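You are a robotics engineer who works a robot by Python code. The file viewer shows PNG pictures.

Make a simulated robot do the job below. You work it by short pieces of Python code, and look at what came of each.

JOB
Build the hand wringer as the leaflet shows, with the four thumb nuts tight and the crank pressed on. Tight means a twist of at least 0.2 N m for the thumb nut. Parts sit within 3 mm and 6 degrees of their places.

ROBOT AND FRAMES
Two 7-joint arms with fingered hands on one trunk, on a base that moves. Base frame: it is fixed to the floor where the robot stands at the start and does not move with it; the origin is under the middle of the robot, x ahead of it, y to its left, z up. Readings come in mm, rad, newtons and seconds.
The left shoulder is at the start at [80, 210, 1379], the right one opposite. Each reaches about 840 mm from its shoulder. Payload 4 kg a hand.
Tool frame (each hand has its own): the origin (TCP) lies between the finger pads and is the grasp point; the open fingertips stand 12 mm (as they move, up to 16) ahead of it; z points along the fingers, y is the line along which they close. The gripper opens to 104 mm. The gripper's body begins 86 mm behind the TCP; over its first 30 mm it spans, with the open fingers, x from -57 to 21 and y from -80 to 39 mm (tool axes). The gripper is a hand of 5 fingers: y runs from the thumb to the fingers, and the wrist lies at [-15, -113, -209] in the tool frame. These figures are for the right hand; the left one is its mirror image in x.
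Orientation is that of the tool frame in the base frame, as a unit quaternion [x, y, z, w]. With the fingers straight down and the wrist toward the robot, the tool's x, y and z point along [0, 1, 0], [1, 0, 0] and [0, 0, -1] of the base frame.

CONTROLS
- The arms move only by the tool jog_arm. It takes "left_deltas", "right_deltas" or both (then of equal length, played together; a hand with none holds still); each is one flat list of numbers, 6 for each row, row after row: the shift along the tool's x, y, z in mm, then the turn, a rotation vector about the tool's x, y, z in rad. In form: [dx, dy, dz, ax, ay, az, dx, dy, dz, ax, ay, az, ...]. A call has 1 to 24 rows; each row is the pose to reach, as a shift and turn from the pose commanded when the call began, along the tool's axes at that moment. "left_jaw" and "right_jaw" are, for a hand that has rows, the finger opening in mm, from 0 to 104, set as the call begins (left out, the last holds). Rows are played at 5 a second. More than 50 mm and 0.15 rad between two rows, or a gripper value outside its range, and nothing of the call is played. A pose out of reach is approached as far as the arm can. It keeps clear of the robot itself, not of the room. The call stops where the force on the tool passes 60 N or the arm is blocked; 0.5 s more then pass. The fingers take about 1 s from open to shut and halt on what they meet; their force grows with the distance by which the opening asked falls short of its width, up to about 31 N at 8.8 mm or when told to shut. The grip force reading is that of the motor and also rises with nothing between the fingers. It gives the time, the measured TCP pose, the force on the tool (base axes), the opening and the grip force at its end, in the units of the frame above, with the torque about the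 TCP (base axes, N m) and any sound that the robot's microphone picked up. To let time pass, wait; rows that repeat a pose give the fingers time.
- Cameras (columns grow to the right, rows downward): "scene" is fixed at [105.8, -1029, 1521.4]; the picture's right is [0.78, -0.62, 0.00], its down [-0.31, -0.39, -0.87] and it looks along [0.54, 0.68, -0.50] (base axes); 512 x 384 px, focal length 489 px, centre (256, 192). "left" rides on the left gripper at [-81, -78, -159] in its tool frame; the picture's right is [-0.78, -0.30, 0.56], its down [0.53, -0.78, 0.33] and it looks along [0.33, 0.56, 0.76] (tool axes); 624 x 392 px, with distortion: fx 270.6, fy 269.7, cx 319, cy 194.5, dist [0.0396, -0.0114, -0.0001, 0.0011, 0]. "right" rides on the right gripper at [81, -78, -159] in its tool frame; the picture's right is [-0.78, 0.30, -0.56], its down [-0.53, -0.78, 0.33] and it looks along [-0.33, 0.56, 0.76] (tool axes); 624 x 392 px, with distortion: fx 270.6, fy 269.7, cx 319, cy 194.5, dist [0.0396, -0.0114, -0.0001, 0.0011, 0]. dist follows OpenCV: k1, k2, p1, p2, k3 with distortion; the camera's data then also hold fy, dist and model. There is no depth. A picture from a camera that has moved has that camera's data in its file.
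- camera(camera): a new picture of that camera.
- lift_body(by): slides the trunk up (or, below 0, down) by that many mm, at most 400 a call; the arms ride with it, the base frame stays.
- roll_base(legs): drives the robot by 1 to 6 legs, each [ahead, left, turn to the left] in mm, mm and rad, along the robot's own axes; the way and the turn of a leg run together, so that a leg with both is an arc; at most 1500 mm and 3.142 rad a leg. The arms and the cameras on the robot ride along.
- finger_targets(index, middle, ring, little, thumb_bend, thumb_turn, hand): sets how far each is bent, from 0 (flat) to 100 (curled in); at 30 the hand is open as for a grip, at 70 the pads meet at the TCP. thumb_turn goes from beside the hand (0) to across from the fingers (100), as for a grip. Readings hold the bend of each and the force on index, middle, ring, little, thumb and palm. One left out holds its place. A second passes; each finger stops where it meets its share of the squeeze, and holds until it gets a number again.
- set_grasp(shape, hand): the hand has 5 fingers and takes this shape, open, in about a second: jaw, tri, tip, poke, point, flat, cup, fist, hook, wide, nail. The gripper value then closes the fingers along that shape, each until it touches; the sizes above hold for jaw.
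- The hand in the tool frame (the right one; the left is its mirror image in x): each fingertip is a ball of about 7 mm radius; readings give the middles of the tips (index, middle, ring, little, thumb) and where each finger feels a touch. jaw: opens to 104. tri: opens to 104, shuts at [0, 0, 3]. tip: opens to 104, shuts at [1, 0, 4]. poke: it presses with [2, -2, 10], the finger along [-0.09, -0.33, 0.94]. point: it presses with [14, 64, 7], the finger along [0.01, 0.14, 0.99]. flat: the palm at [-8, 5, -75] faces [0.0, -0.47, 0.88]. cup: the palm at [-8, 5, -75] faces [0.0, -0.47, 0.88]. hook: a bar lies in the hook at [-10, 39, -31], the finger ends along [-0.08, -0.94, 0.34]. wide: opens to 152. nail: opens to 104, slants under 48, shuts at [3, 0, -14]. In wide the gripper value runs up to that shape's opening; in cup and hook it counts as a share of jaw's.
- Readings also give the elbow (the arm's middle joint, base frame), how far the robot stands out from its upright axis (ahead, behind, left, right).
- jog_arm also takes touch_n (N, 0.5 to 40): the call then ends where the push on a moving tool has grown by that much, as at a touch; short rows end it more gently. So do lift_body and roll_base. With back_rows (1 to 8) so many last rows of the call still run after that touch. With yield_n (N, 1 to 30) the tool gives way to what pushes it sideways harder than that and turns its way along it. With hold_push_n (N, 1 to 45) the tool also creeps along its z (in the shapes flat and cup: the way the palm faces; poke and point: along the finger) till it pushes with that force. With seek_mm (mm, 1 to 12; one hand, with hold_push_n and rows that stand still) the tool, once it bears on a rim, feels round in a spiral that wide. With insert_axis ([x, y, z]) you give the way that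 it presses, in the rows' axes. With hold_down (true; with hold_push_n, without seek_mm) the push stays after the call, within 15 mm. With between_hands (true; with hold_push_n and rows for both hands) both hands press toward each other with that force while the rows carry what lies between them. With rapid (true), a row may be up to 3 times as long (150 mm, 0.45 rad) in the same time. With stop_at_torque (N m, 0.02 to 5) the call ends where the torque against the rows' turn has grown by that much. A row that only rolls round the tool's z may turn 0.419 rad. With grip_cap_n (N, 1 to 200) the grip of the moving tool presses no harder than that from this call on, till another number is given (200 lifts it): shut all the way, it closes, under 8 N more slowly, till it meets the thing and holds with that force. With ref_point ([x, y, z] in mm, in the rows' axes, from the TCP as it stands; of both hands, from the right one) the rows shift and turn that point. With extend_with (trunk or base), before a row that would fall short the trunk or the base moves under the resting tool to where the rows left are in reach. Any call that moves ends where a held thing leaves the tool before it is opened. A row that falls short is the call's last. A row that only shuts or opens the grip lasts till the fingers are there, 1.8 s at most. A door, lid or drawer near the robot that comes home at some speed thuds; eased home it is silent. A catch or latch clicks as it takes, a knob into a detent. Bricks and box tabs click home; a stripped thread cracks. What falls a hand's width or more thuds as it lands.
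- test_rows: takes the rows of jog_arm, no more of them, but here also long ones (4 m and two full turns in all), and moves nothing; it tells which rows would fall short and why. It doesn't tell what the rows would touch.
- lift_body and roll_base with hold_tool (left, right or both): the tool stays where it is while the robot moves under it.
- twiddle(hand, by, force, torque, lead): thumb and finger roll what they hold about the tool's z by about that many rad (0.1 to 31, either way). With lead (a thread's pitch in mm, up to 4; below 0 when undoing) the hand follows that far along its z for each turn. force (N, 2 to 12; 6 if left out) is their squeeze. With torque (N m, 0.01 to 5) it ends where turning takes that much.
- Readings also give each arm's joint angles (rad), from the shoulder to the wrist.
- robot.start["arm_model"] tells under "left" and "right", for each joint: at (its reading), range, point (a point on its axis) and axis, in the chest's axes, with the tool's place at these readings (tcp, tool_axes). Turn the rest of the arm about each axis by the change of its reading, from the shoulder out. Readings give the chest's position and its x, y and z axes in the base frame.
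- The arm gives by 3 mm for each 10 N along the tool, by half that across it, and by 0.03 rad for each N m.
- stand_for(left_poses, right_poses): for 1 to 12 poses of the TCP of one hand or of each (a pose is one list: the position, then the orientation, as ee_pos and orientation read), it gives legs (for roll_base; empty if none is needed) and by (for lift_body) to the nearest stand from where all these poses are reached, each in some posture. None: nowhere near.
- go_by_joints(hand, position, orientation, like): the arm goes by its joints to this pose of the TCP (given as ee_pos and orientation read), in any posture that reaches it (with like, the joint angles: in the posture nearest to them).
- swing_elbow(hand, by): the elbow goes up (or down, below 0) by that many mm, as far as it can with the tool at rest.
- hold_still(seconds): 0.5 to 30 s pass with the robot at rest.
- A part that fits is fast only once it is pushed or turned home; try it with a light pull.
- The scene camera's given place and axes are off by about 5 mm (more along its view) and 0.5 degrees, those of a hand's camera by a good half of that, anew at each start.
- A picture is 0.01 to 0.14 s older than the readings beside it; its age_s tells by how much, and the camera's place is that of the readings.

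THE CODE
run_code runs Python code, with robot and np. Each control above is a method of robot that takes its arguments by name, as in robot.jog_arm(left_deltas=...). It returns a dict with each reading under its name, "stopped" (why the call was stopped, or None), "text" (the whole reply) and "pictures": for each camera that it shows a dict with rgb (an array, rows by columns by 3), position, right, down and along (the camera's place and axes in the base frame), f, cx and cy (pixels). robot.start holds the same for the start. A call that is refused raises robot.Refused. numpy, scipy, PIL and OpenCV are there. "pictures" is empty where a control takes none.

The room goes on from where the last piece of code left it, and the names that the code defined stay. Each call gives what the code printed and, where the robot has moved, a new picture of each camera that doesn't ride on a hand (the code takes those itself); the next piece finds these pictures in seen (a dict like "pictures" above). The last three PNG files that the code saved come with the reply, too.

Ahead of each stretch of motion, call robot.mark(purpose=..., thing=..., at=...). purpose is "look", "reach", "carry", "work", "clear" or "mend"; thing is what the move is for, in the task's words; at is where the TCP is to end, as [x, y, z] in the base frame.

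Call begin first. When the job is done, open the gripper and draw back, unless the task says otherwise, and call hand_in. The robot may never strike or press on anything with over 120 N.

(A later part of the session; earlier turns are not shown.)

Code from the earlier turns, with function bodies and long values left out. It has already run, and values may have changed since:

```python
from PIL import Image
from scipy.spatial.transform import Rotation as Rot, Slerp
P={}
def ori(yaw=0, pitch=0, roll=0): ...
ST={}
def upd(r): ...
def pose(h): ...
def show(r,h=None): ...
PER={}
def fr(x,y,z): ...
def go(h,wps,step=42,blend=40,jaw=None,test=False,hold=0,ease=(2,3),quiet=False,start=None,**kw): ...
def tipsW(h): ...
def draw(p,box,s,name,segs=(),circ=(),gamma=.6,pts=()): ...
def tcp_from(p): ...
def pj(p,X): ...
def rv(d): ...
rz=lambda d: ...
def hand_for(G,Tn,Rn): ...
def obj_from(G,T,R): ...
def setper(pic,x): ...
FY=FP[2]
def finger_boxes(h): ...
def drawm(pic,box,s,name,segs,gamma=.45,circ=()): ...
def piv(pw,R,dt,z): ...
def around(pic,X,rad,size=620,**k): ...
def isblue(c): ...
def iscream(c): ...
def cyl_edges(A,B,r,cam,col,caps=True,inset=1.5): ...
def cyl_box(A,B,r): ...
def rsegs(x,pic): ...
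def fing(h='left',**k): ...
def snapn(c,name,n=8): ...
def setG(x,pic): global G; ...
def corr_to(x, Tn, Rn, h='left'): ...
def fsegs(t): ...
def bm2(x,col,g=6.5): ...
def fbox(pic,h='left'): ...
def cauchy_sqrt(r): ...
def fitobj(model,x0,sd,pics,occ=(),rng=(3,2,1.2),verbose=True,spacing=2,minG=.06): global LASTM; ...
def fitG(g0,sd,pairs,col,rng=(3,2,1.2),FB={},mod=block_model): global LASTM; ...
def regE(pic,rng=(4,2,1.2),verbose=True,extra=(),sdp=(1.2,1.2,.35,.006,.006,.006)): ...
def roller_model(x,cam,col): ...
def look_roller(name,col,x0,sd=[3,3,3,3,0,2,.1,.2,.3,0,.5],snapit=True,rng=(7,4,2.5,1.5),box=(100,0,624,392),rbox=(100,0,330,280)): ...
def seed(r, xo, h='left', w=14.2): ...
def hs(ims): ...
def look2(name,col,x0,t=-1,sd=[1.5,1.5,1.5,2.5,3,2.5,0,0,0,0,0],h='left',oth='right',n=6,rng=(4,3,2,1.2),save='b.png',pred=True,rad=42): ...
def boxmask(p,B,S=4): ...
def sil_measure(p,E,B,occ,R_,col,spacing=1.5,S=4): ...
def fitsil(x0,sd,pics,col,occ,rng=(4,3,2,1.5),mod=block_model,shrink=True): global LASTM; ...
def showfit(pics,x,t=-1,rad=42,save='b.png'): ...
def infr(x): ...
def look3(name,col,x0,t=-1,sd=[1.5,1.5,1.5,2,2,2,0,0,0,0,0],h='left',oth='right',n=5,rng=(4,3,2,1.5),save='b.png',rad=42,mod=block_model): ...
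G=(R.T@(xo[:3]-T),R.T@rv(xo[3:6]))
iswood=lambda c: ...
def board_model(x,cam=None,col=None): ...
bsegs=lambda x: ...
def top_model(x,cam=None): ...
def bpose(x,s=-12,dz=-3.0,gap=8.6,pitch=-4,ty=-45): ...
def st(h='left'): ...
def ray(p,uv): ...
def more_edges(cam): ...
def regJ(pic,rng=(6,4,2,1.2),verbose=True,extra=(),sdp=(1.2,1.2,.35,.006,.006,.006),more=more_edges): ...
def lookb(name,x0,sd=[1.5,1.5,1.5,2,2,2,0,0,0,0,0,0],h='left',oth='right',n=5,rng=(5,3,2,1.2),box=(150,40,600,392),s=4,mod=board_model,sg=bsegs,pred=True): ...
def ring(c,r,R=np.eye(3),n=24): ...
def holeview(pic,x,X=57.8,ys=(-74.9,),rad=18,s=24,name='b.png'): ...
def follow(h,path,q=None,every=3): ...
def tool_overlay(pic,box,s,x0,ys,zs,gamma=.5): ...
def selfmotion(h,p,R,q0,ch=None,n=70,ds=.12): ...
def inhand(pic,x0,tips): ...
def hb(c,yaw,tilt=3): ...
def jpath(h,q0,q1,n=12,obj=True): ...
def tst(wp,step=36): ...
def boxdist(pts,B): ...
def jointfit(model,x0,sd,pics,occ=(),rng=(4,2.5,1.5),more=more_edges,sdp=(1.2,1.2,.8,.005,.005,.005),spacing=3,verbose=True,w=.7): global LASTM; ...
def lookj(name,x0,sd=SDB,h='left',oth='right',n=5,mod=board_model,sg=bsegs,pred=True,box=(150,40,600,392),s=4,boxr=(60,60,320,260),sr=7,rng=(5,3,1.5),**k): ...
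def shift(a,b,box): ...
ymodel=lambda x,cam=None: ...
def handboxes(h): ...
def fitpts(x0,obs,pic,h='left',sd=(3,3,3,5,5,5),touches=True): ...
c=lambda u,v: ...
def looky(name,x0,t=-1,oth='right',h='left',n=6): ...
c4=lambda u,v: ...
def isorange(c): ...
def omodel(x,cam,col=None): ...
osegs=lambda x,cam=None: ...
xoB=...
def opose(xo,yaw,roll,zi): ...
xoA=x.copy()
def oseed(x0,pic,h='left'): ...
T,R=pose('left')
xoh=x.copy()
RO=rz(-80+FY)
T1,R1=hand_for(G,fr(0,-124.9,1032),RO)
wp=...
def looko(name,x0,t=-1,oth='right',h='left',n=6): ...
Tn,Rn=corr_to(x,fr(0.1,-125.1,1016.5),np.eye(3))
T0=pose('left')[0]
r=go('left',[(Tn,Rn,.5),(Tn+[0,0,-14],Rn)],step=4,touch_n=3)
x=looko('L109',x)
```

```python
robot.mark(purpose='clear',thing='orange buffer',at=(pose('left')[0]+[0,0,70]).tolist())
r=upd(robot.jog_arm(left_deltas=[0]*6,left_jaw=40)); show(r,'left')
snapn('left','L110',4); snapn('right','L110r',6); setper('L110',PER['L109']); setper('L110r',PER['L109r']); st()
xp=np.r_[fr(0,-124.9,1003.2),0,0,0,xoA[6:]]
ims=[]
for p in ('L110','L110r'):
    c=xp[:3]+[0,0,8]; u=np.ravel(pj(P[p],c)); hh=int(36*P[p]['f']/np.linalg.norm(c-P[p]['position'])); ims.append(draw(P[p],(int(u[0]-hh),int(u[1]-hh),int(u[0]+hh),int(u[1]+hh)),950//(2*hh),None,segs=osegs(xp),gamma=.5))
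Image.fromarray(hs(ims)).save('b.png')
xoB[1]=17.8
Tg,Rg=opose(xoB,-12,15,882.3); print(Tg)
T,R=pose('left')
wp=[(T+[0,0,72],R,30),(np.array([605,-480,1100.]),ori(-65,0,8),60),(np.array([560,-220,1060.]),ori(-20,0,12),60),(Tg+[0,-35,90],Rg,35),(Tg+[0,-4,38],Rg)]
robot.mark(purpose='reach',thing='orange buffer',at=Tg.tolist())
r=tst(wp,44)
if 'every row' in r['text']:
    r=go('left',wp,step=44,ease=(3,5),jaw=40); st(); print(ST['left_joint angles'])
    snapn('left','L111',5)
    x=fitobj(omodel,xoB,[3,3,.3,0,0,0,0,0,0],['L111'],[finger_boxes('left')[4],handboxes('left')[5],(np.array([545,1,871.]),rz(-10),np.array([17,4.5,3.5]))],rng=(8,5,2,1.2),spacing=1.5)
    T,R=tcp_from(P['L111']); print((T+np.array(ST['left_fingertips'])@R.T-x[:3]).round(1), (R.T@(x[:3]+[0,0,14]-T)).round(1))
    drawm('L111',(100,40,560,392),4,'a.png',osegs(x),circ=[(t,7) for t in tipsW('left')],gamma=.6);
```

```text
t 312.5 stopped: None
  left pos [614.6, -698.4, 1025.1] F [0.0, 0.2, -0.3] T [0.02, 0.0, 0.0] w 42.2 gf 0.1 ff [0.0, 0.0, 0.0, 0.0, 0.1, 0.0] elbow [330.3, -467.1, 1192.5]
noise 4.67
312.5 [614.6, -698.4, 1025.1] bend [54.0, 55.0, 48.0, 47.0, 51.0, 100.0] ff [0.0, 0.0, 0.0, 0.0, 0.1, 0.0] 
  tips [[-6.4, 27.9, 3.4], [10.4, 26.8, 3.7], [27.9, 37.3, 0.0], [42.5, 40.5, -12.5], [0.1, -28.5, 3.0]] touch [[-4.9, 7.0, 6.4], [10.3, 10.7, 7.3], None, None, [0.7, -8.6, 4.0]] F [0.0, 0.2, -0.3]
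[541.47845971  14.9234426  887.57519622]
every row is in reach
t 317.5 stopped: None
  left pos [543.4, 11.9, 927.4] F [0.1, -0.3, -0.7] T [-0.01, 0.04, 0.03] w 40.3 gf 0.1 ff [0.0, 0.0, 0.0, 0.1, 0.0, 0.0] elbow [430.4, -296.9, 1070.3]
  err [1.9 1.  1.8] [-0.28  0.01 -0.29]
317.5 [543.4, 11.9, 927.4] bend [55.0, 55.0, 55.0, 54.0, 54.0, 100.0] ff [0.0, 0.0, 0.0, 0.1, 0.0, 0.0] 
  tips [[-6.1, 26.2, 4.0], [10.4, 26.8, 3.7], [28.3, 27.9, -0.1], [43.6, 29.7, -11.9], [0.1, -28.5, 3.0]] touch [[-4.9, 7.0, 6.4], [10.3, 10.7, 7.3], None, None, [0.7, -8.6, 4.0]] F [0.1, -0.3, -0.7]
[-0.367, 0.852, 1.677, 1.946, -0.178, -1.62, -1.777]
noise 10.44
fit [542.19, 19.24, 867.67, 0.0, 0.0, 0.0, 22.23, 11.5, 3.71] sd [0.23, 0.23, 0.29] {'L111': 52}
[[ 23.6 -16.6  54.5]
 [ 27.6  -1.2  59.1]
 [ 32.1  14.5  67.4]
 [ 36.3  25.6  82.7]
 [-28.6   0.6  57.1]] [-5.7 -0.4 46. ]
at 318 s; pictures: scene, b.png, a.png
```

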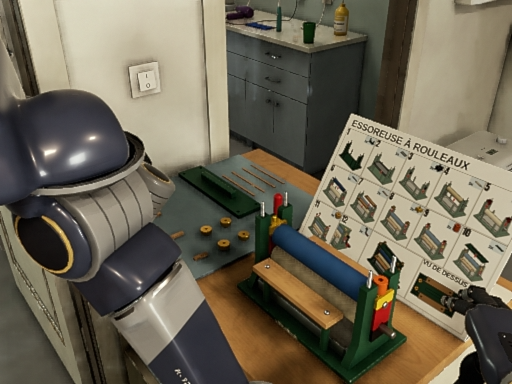

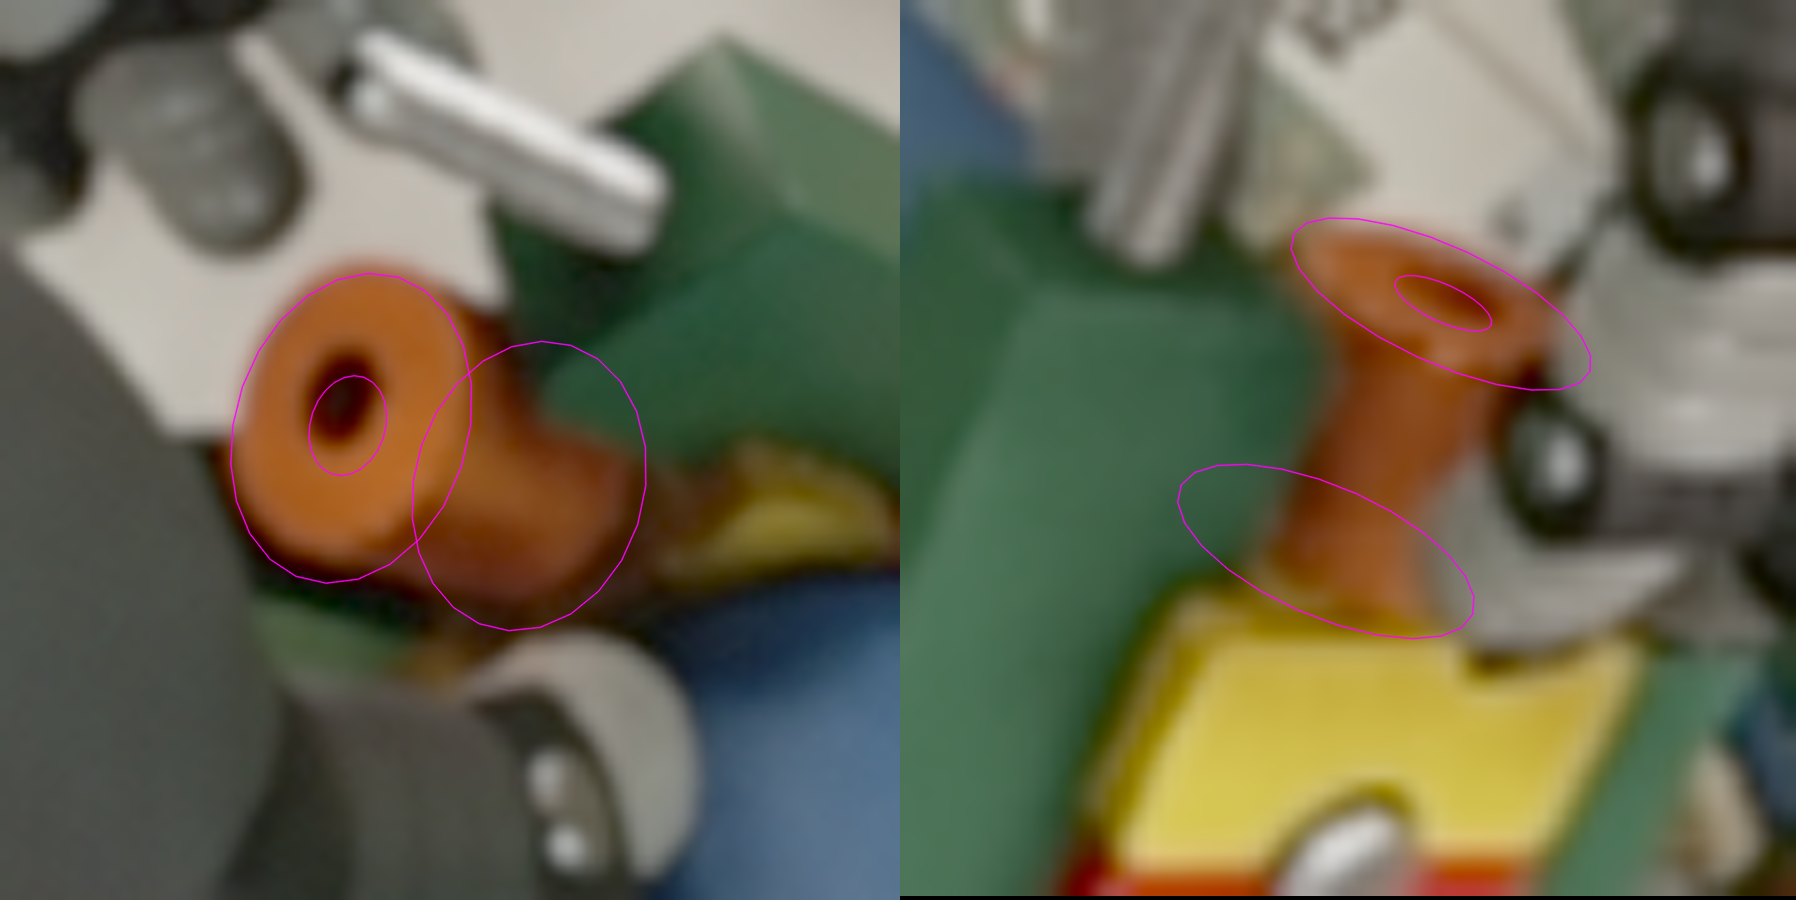

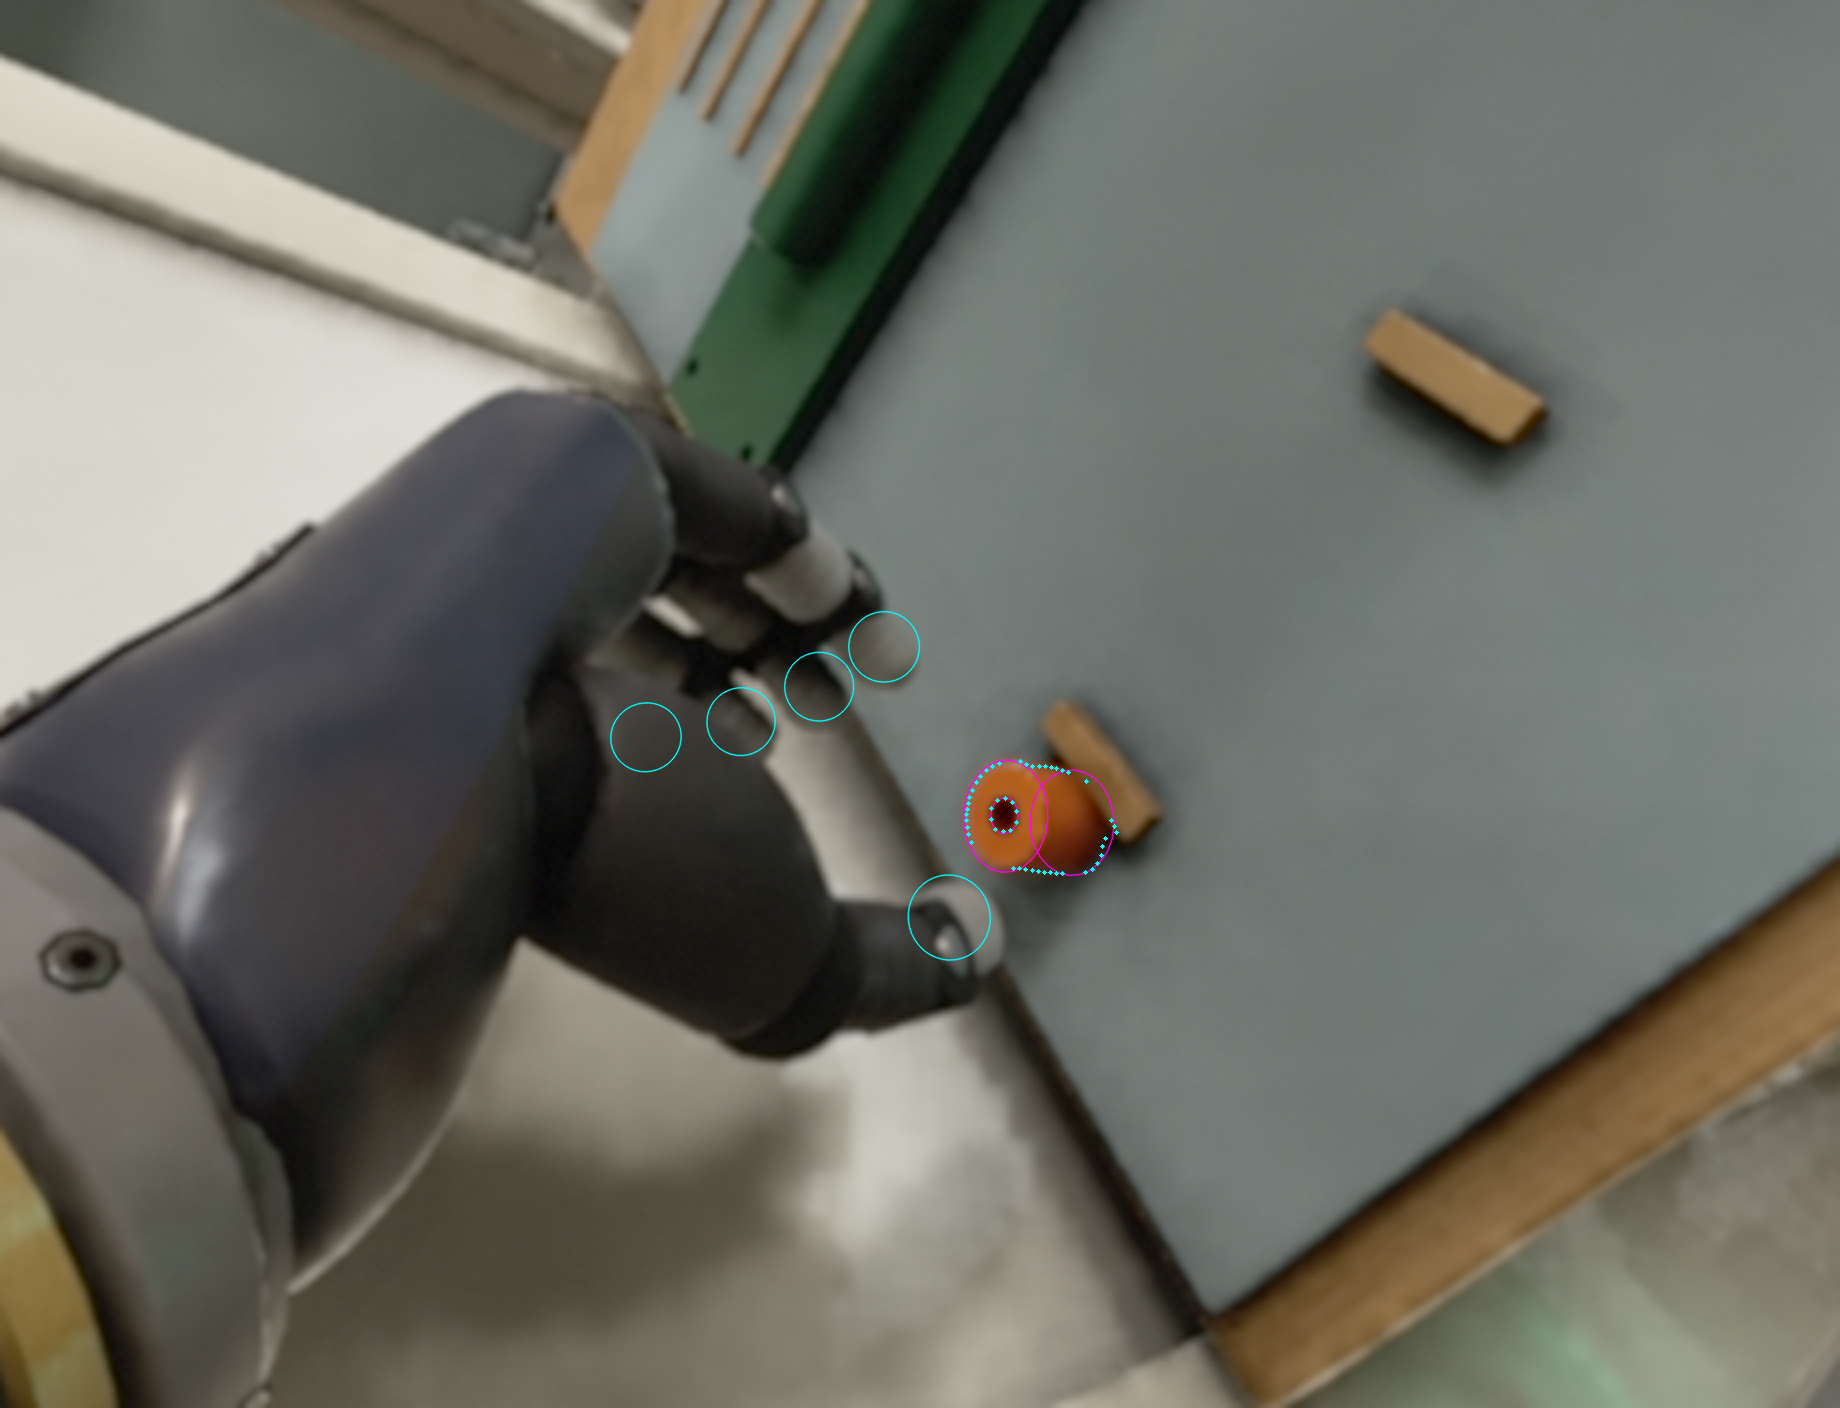

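```python
xoB=x.copy(); T,R=pose('left')
r=go('left',[(T+[0.5,3.2,-20],R,10),(T+[0.5,3.2,-40.2],R)],step=12,touch_n=3); print((tipsW('left')-xoB[:3]).round(1))
if not r['stopped']:
    r=fing(index=70,middle=70,thumb_bend=68)
    snapn('left','L112',5); T,R=tcp_from(P['L112'])
    tc=np.array([T+R@np.array(t) for t in r['left_touch'] if t]); print((tc-xoB[:3]).round(1))
    x0=oseed(xoB,'L112'); print(x0[:3])
    x=fitobj(omodel,x0,[2,2,1,3,3,0,0,0,0],['L112'],[finger_boxes('left')[4],handboxes('left')[5]],rng=(6,4,2,1.2),spacing=1.2)
    drawm('L112',(270,170,400,320),9,'a.png',osegs(x),gamma=.6);
```

```text
t 319.6 stopped: None
  left pos [542.9, 14.6, 885.0] F [0.7, 0.3, 0.0] T [0.01, 0.01, -0.02] w 40.3 gf 0.0 ff [0.0, 0.0, 0.1, 0.0, 0.1, 0.0] elbow [418.3, -295.8, 1061.9]
  err [-1.  -0.5 -2.2] [0.02 0.16 0.02]
[[ 25.3 -15.   11.9]
 [ 29.2   0.4  16.3]
 [ 33.8  16.2  24.6]
 [ 38.1  27.3  39.9]
 [-27.    2.3  14.5]]
t 320.8 None bend [55.0, 63.0, 55.0, 54.0, 67.0, 100.0] ff [7.9, 7.8, 0.1, 0.1, 7.3, 0.0] w 18.6 F [2.38, 0.47, 3.0] 
  tips [[-8.6, 21.4, 7.6], [12.3, 14.1, 7.0], [28.3, 27.9, -0.1], [43.6, 29.7, -11.9], [-2.9, -12.1, 2.6]] [[-9.6, 17.1, 10.4], [8.5, 9.7, 6.3], None, None, [-3.0, -7.4, 3.6]]
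[[ 19.8 -14.4   7.4]
 [ 16.    3.2  16. ]
 [ -3.2  -4.7  15.5]]
[551.65857634  12.29871693 867.66619852]
fit [550.48, 9.26, 868.62, -0.16, 0.74, 0.0, 22.23, 11.5, 3.71] sd [0.65, 0.46, 0.71, 1.2, 1.56] {'L112': 58}
at 321 s; pictures: scene, a.png
```

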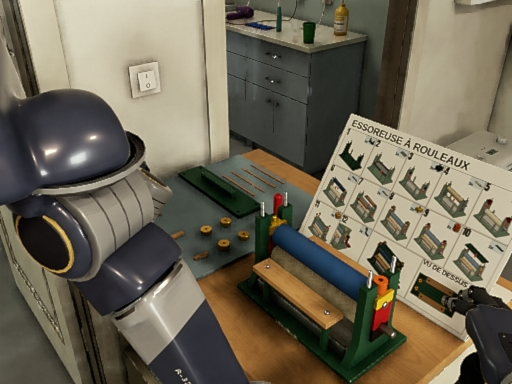

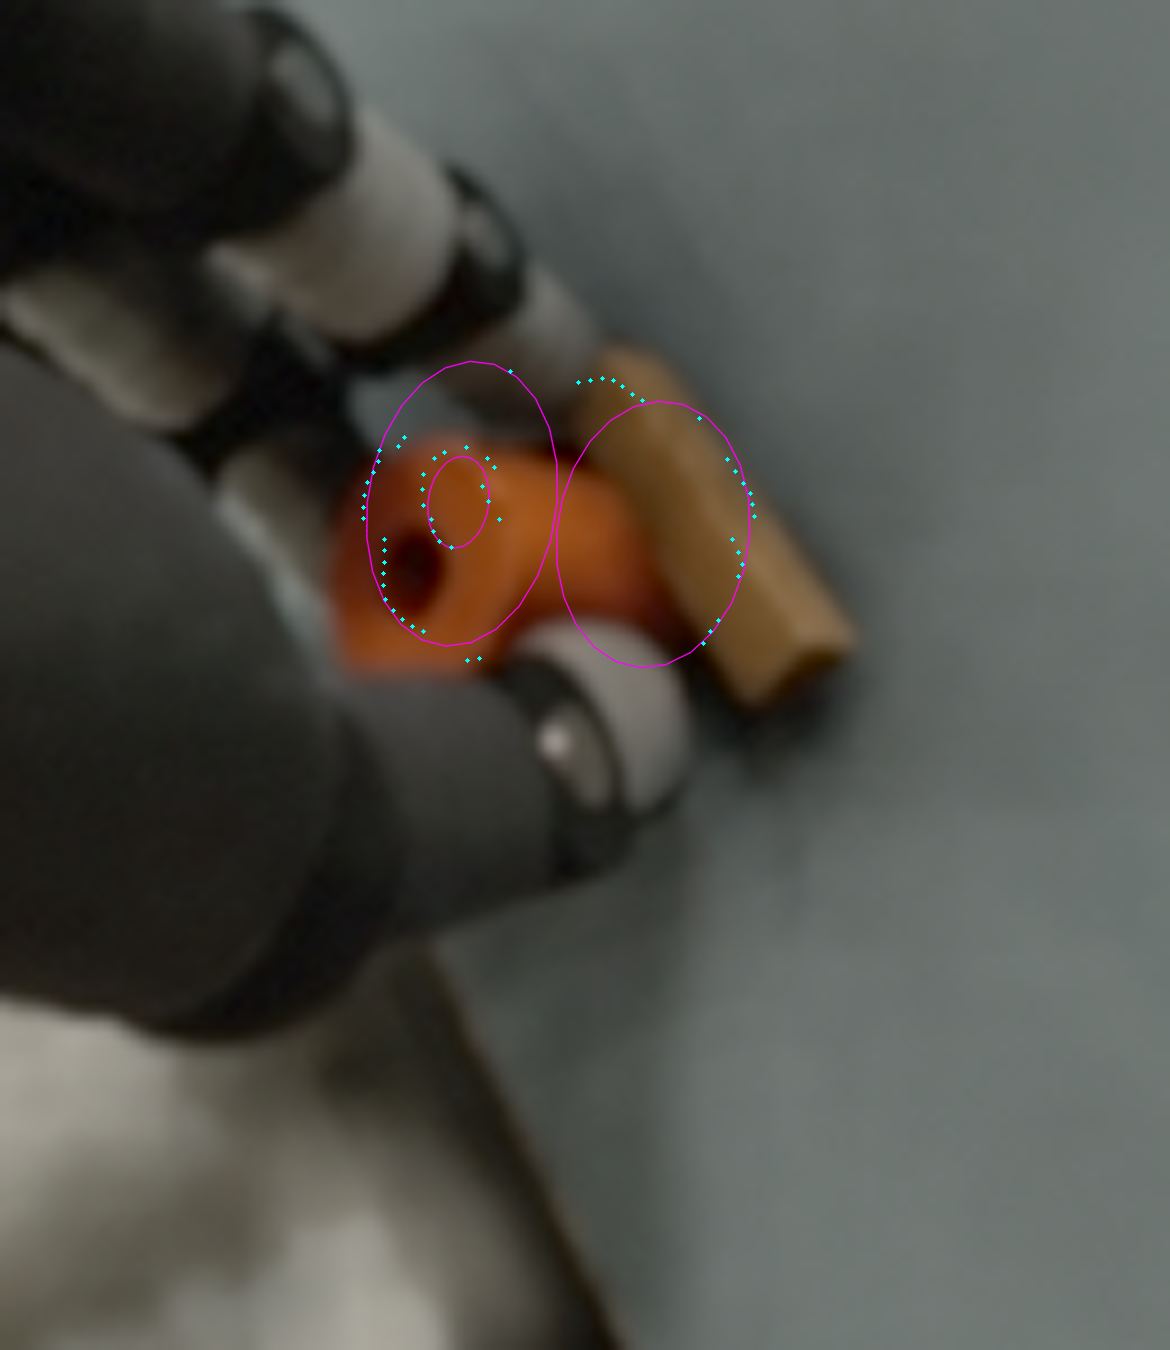

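```python
T,R=pose('left')
r=go('left',[(T+[0,0,7],R)],step=4,hold=1); st()
if ST['left_fingertips'][0][1]>16 or ST['left_finger forces'][0]<1.5: r=fing(index=70)
snapn('left','L113',5); T,R=tcp_from(P['L113']); st()
x0=xoB.copy(); x0[:3]=T+R@np.array([2.5,2,5])-[0,0,15]; x0=oseed(x0,'L113'); print(x0[:3])
x=fitobj(omodel,x0,[2,2,2,5,5,0,0,0,0],['L113'],[finger_boxes('left')[4],handboxes('left')[5]],rng=(8,6,4,2,1.2),spacing=1.2)
drawm('L113',(270,170,400,320),9,'a.png',osegs(x),gamma=.6);
```

```text
t 322.2 stopped: None
  left pos [543.6, 15.4, 891.3] F [3.5, 0.6, -1.1] T [0.03, -0.04, 0.06] w 17.1 gf 11.3 ff [3.1, 8.4, 0.0, 0.0, 9.6, 0.0] elbow [425.8, -296.0, 1063.4]
  err [-2.5  0.3 -2.3] [-0.11  0.48  0.22]
322.2 [543.6, 15.4, 891.3] bend [58.0, 60.0, 55.0, 54.0, 69.0, 100.0] ff [3.1, 8.4, 0.0, 0.0, 9.6, 0.0] 
  tips [[-9.0, 16.2, 6.8], [12.1, 16.9, 8.2], [28.3, 27.9, -0.1], [43.6, 29.7, -11.9], [4.5, -12.1, 4.9]] touch [[-12.3, 18.7, 14.2], [9.2, 12.4, 7.5], None, None, [4.2, -7.5, 4.3]] F [3.5, 0.6, -1.1]
t 323.6 None bend [57.0, 62.0, 55.0, 54.0, 67.0, 100.0] ff [2.4, 7.4, 0.0, 0.0, 9.4, 0.0] w 17.2 F [0.44, 0.38, -0.26] 
  tips [[-6.1, 18.9, 7.3], [10.9, 14.2, 7.4], [28.3, 27.9, -0.1], [43.6, 29.7, -11.9], [1.0, -11.7, 3.1]] [[-4.7, 13.8, 6.5], [7.5, 12.3, 5.7], None, None, [-0.8, -6.8, 4.4]]
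noise 4.37
323.6 [544.3, 15.6, 891.2] bend [57.0, 62.0, 55.0, 54.0, 67.0, 100.0] ff [2.4, 7.4, 0.0, 0.0, 9.4, 0.0] 
  tips [[-6.1, 18.9, 7.3], [10.9, 14.2, 7.4], [28.3, 27.9, -0.1], [43.6, 29.7, -11.9], [1.0, -11.7, 3.1]] touch [[-4.7, 13.8, 6.5], [7.5, 12.3, 5.7], None, None, [-0.8, -6.8, 4.4]] F [-0.9, 0.4, 0.4]
[547.01617682  15.12263618 872.13100528]
fit [546.89, 18.55, 871.46, 5.5, 3.58, 0.0, 22.23, 11.5, 3.71] sd [0.64, 0.47, 0.76, 0.87, 0.98] {'L113': 69}
at 324 s; pictures: scene, a.png
```

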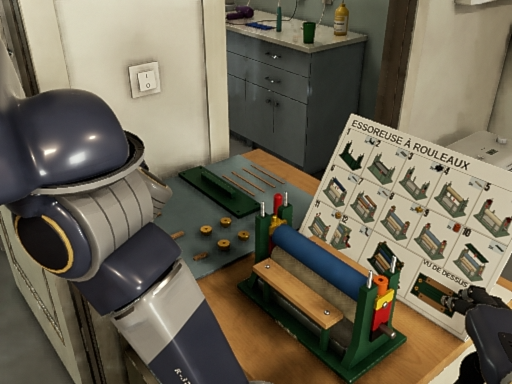

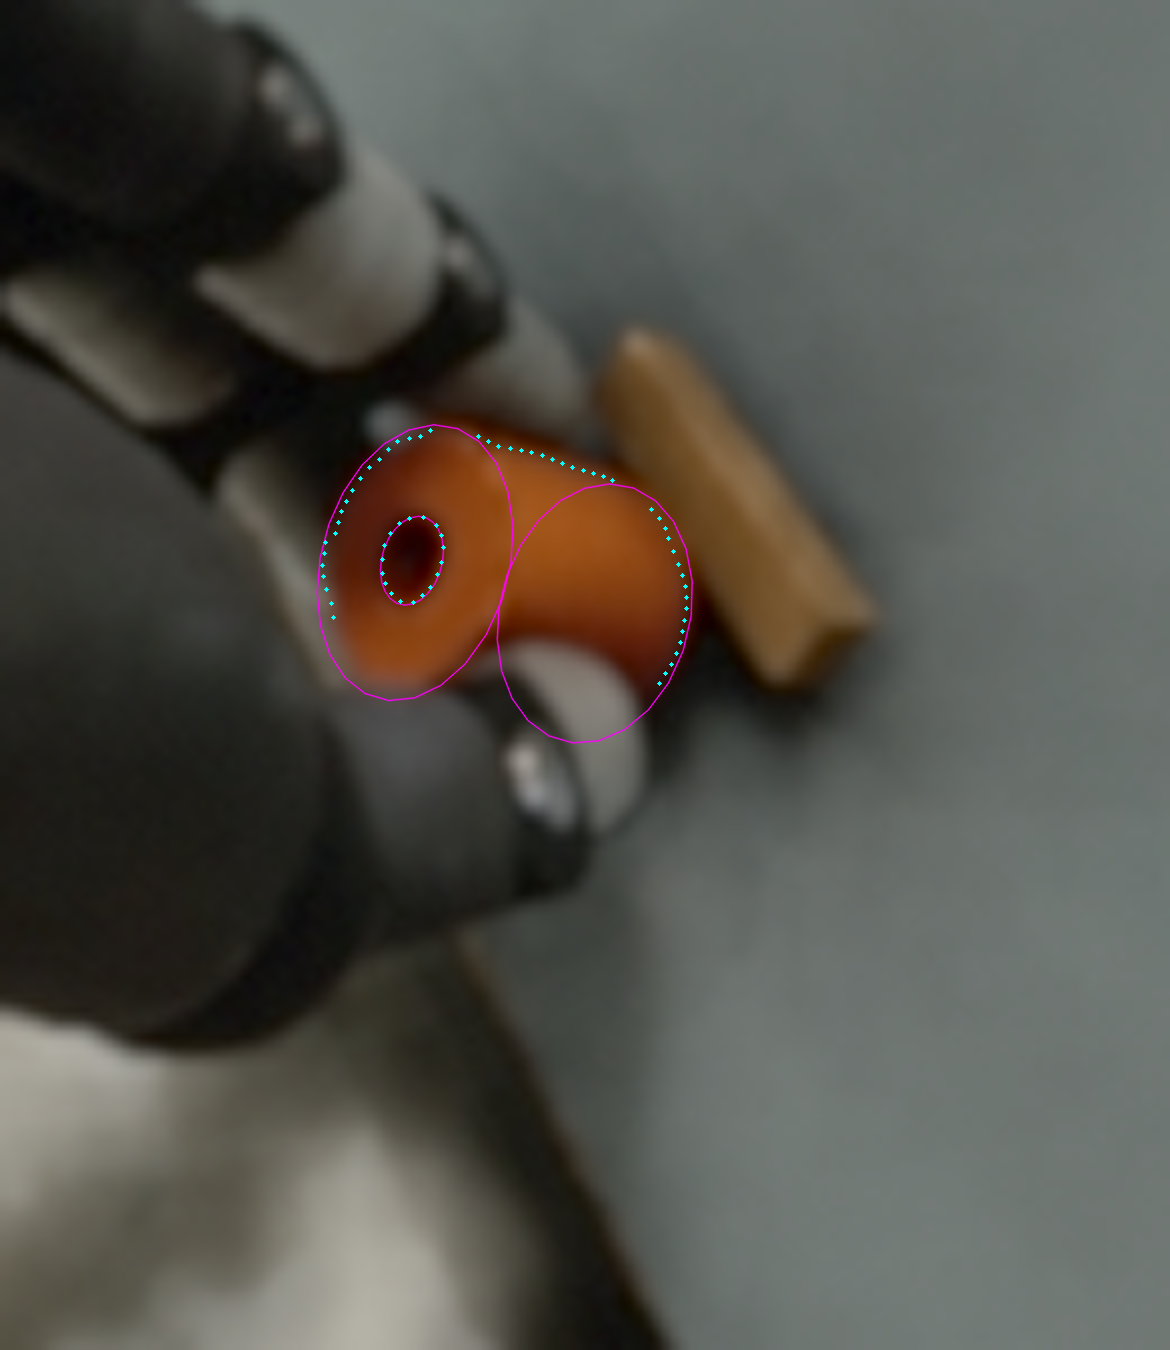

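```python
setG(x,'L113'); T,R=pose('left'); xoh=x.copy(); print(((tipsW('left')-x[:3])@rv(x[3:6])).round(1))
RO=rz(-78+FY)
T1,R1=hand_for(G,fr(0,124.9,1034),RO); print(T1,np.degrees(Rot.from_matrix(ori(-90,0,0).T@R1).as_rotvec()))
wp=[(T+[0,-6,40],R,15),(T+[5,-70,95],R,40),(np.array([585,-270,1075.]),ori(-45,0,10),60),(T1+[0,0,42],R1,25),(T1,R1)]
robot.mark(purpose='carry',thing='orange buffer',at=hand_for(G,fr(0,124.9,1004),RO)[0].tolist())
r=tst(wp,42)
if 'every row' in r['text']:
    r=go('left',wp,step=42,ease=(4,5)); st(); print(ST['left_joint angles'])
    x=looko('L114',xoh,t=1)
```

```text
[[ 14.3  -9.7  13. ]
 [ 13.    7.7  15.6]
 [ 28.8  20.4  27.1]
 [ 32.1  32.9  41.6]
 [-14.7   2.9  15.9]]
[ 617.74398977 -444.43217329 1053.89900491] [-4.59437553 10.21954991  0.11733011]
every row is in reach
t 328.0 stopped: None
  left pos [616.1, -446.8, 1054.5] F [-0.2, -0.2, 0.2] T [-0.03, -0.02, 0.02] w 17.2 gf 9.2 ff [2.4, 7.2, 0.0, 0.1, 8.8, 0.1] elbow [341.4, -475.5, 1241.8]
  err [-1.6 -2.4  0.6] [0.12 0.   0.01]
328.0 [616.1, -446.8, 1054.5] bend [57.0, 62.0, 55.0, 54.0, 67.0, 100.0] ff [2.4, 7.2, 0.0, 0.1, 8.8, 0.1] 
  tips [[-4.8, 19.5, 6.7], [11.1, 15.5, 7.5], [28.3, 27.9, -0.1], [43.6, 29.7, -11.9], [1.3, -11.9, 2.8]] touch [[-3.5, 14.3, 6.7], [8.0, 11.6, 6.1], None, None, [1.1, -5.9, 2.8]] F [-0.2, -0.2, 0.2]
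[-1.119, 1.482, 1.531, 1.618, -0.752, -1.798, -2.021]
noise 8.93
L114 n 175 30 mad 0.39 [0.4901, -1.4471, 0.0361, -0.0017, -0.0019, 0.0024] tcp shift [-1.6 -1.2 -0.2] more [np.float64(0.24), np.float64(0.54), np.float64(1.25), np.float64(0.26)]
noise 4.08
pred in frame [  -1.9  124.1 1034.6] [0.1 0.1 0.3]
fit [617.82, -450.25, 1036.08, -0.4, 2.68, -0.0, 22.23, 11.5, 3.71] sd [0.23, 0.31, 0.28, 0.95, 0.85] {'L114': 67, 'L114r': 12}
in frame [  -3.3  123.7 1036.1] [-0.4  2.7  0.3]
at 328 s; pictures: scene, a.png
```

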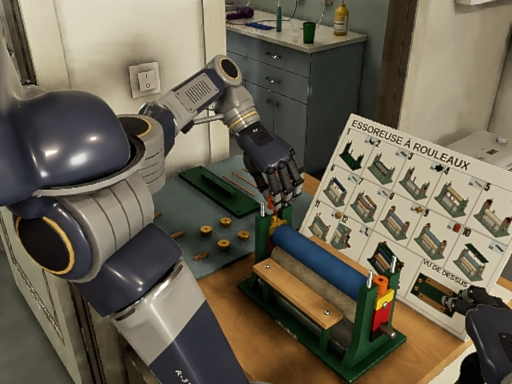

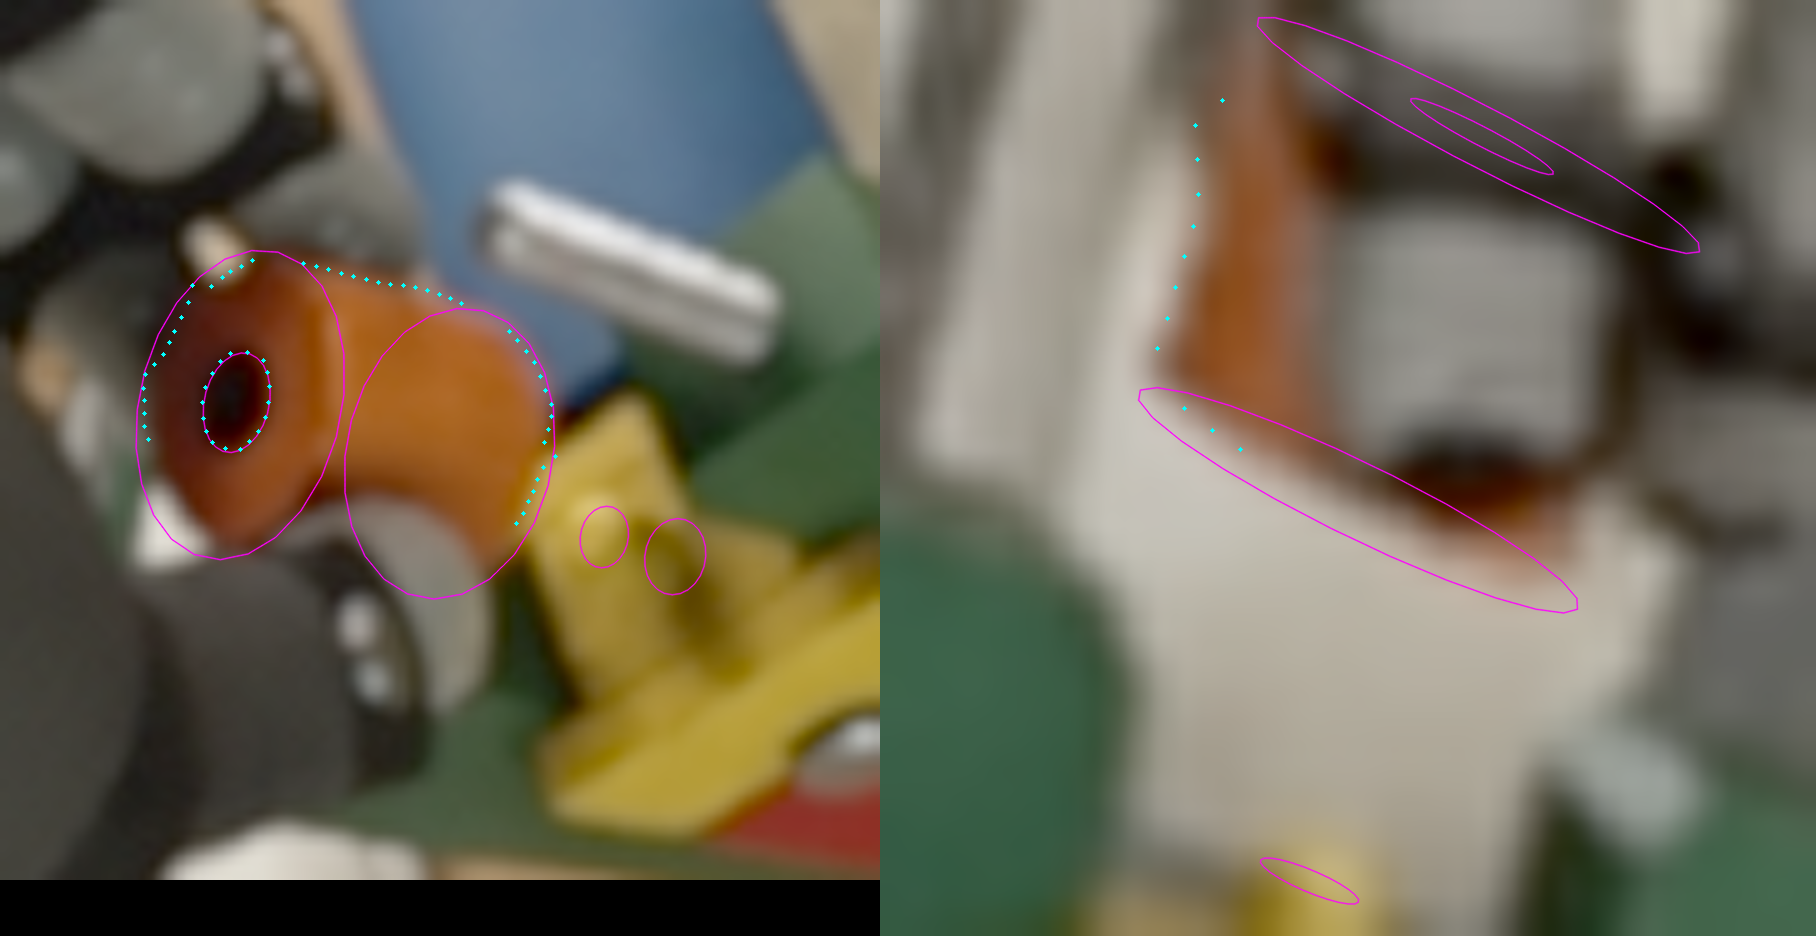

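```python
setG(x,'L114')
Tn,Rn=corr_to(x,fr(0,124.1,1030),np.eye(3)); print(Tn-pose('left')[0])
r=go('left',[(Tn,Rn,2),(Tn+[0,0,-11.5],Rn)],step=6,touch_n=3,hold=1); st()
x=looko('L115',x,t=1)
```

```text
[ 2.45284348  0.29768267 -6.15870205]
t 329.6 stopped: None
  left pos [620.2, -445.6, 1037.6] F [-0.5, -0.3, -0.2] T [-0.01, 0.04, -0.02] w 17.2 gf 9.6 ff [2.3, 7.2, 0.0, 0.0, 8.9, 0.0] elbow [332.7, -472.9, 1229.6]
  err [1.6 0.9 0.8] [-0.05  0.14  0.01]
329.6 [620.2, -445.6, 1037.6] bend [57.0, 62.0, 55.0, 54.0, 67.0, 100.0] ff [2.3, 7.2, 0.0, 0.0, 8.9, 0.0] 
  tips [[-4.8, 19.5, 6.7], [11.1, 15.5, 7.5], [28.3, 27.9, -0.1], [43.6, 29.7, -11.9], [1.3, -11.9, 2.8]] touch [[-4.0, 14.3, 6.3], [8.6, 12.3, 6.4], None, None, [1.3, -5.5, 2.1]] F [-0.5, -0.3, -0.2]
noise 3.04
L115 n 179 30 mad 0.37 [0.7239, -1.0147, 0.0032, -0.0005, -0.0022, 0.0011] tcp shift [-1.4 -0.6 -0.6] more [np.float64(0.14), np.float64(0.49), np.float64(0.73), None]
pred in frame [   1.2  123.7 1018.6] [0.2 0.1 0.3]
fit [622.12, -449.73, 1018.89, 0.72, 0.21, -0.0, 22.23, 11.5, 3.71] sd [0.32, 0.35, 0.35, 0.97, 0.99] {'L115': 62, 'L115r': 10}
in frame [   1.   124.2 1018.9] [0.7 0.2 0.3]
at 330 s; pictures: scene, a.png
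```

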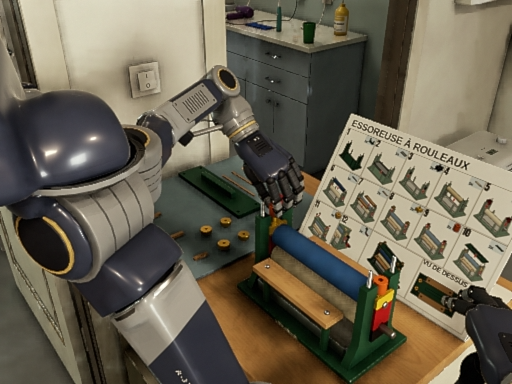

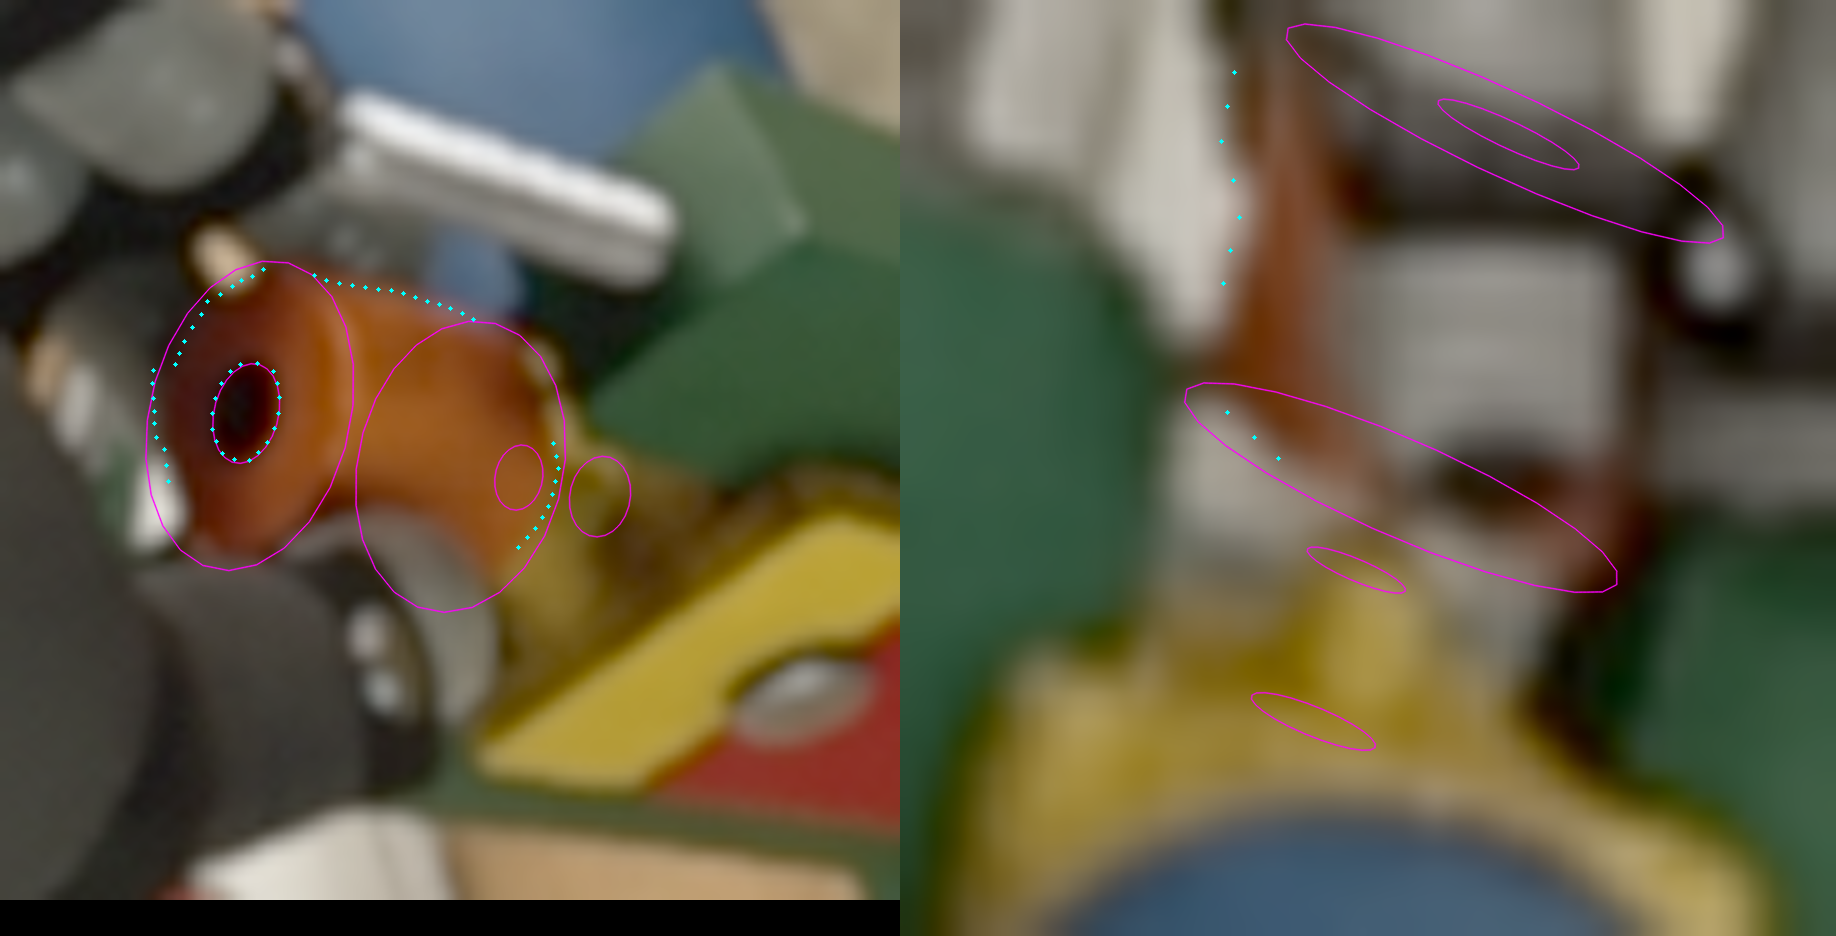

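```python
setG(x,'L115')
Tn,Rn=corr_to(x,fr(0.0,124.2,1017),np.eye(3)); print(Tn-pose('left')[0]); T0=pose('left')[0]
r=go('left',[(Tn,Rn,.5),(Tn+[0,0,-14],Rn)],step=4,touch_n=3); print('down',(pose('left')[0]-T0).round(1)); st()
x=looko('L116',x,t=1)
```

```text
[-1.05932194  0.24401043 -1.95425293]
t 331.1 stopped: stopped in row 5 (left hand): the force on the tool changed by as much as was asked; the commanded pose now lies on the row's line, as far along as the tool got
  left pos [618.5, -445.5, 1030.4] F [-0.6, -0.6, 0.0] T [-0.04, 0.02, -0.02] w 17.1 gf 9.6 ff [2.5, 8.1, 0.1, 0.1, 8.8, 0.0] elbow [332.9, -473.1, 1221.7]
  err [-0.6 -0.1  8.8] [-0.09 -0.26 -0.07]
down [-1.7  0.1 -7.2]
331.1 [618.5, -445.5, 1030.4] bend [57.0, 62.0, 55.0, 54.0, 67.0, 100.0] ff [2.5, 8.1, 0.1, 0.1, 8.8, 0.0] 
  tips [[-4.8, 19.5, 6.7], [11.1, 15.5, 7.5], [28.3, 27.9, -0.1], [43.6, 29.7, -11.9], [2.7, -11.1, 2.2]] touch [[-3.8, 13.7, 6.6], [9.2, 11.8, 6.2], None, None, [0.4, -4.7, 3.1]] F [-0.6, -0.6, 0.0]
L116 n 177 29 mad 0.36 [0.521, -0.5969, -0.016, -0.0005, 0.0003, 0.0011] tcp shift [-0.7 -0.4 -0.2] more [np.float64(0.06), np.float64(0.58), np.float64(0.23), None]
pred in frame [   0.4  123.5 1012.3] [-0.2 -0.2  0.3]
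fit [622.24, -451.2, 1011.09, 0.94, 0.52, 0.0, 22.23, 11.5, 3.71] sd [0.43, 0.48, 0.48, 1.06, 1.1] {'L116': 56, 'L116r': 6}
in frame [   1.1  122.7 1011.1] [0.9 0.5 0.3]
at 331 s; pictures: scene, a.png
```

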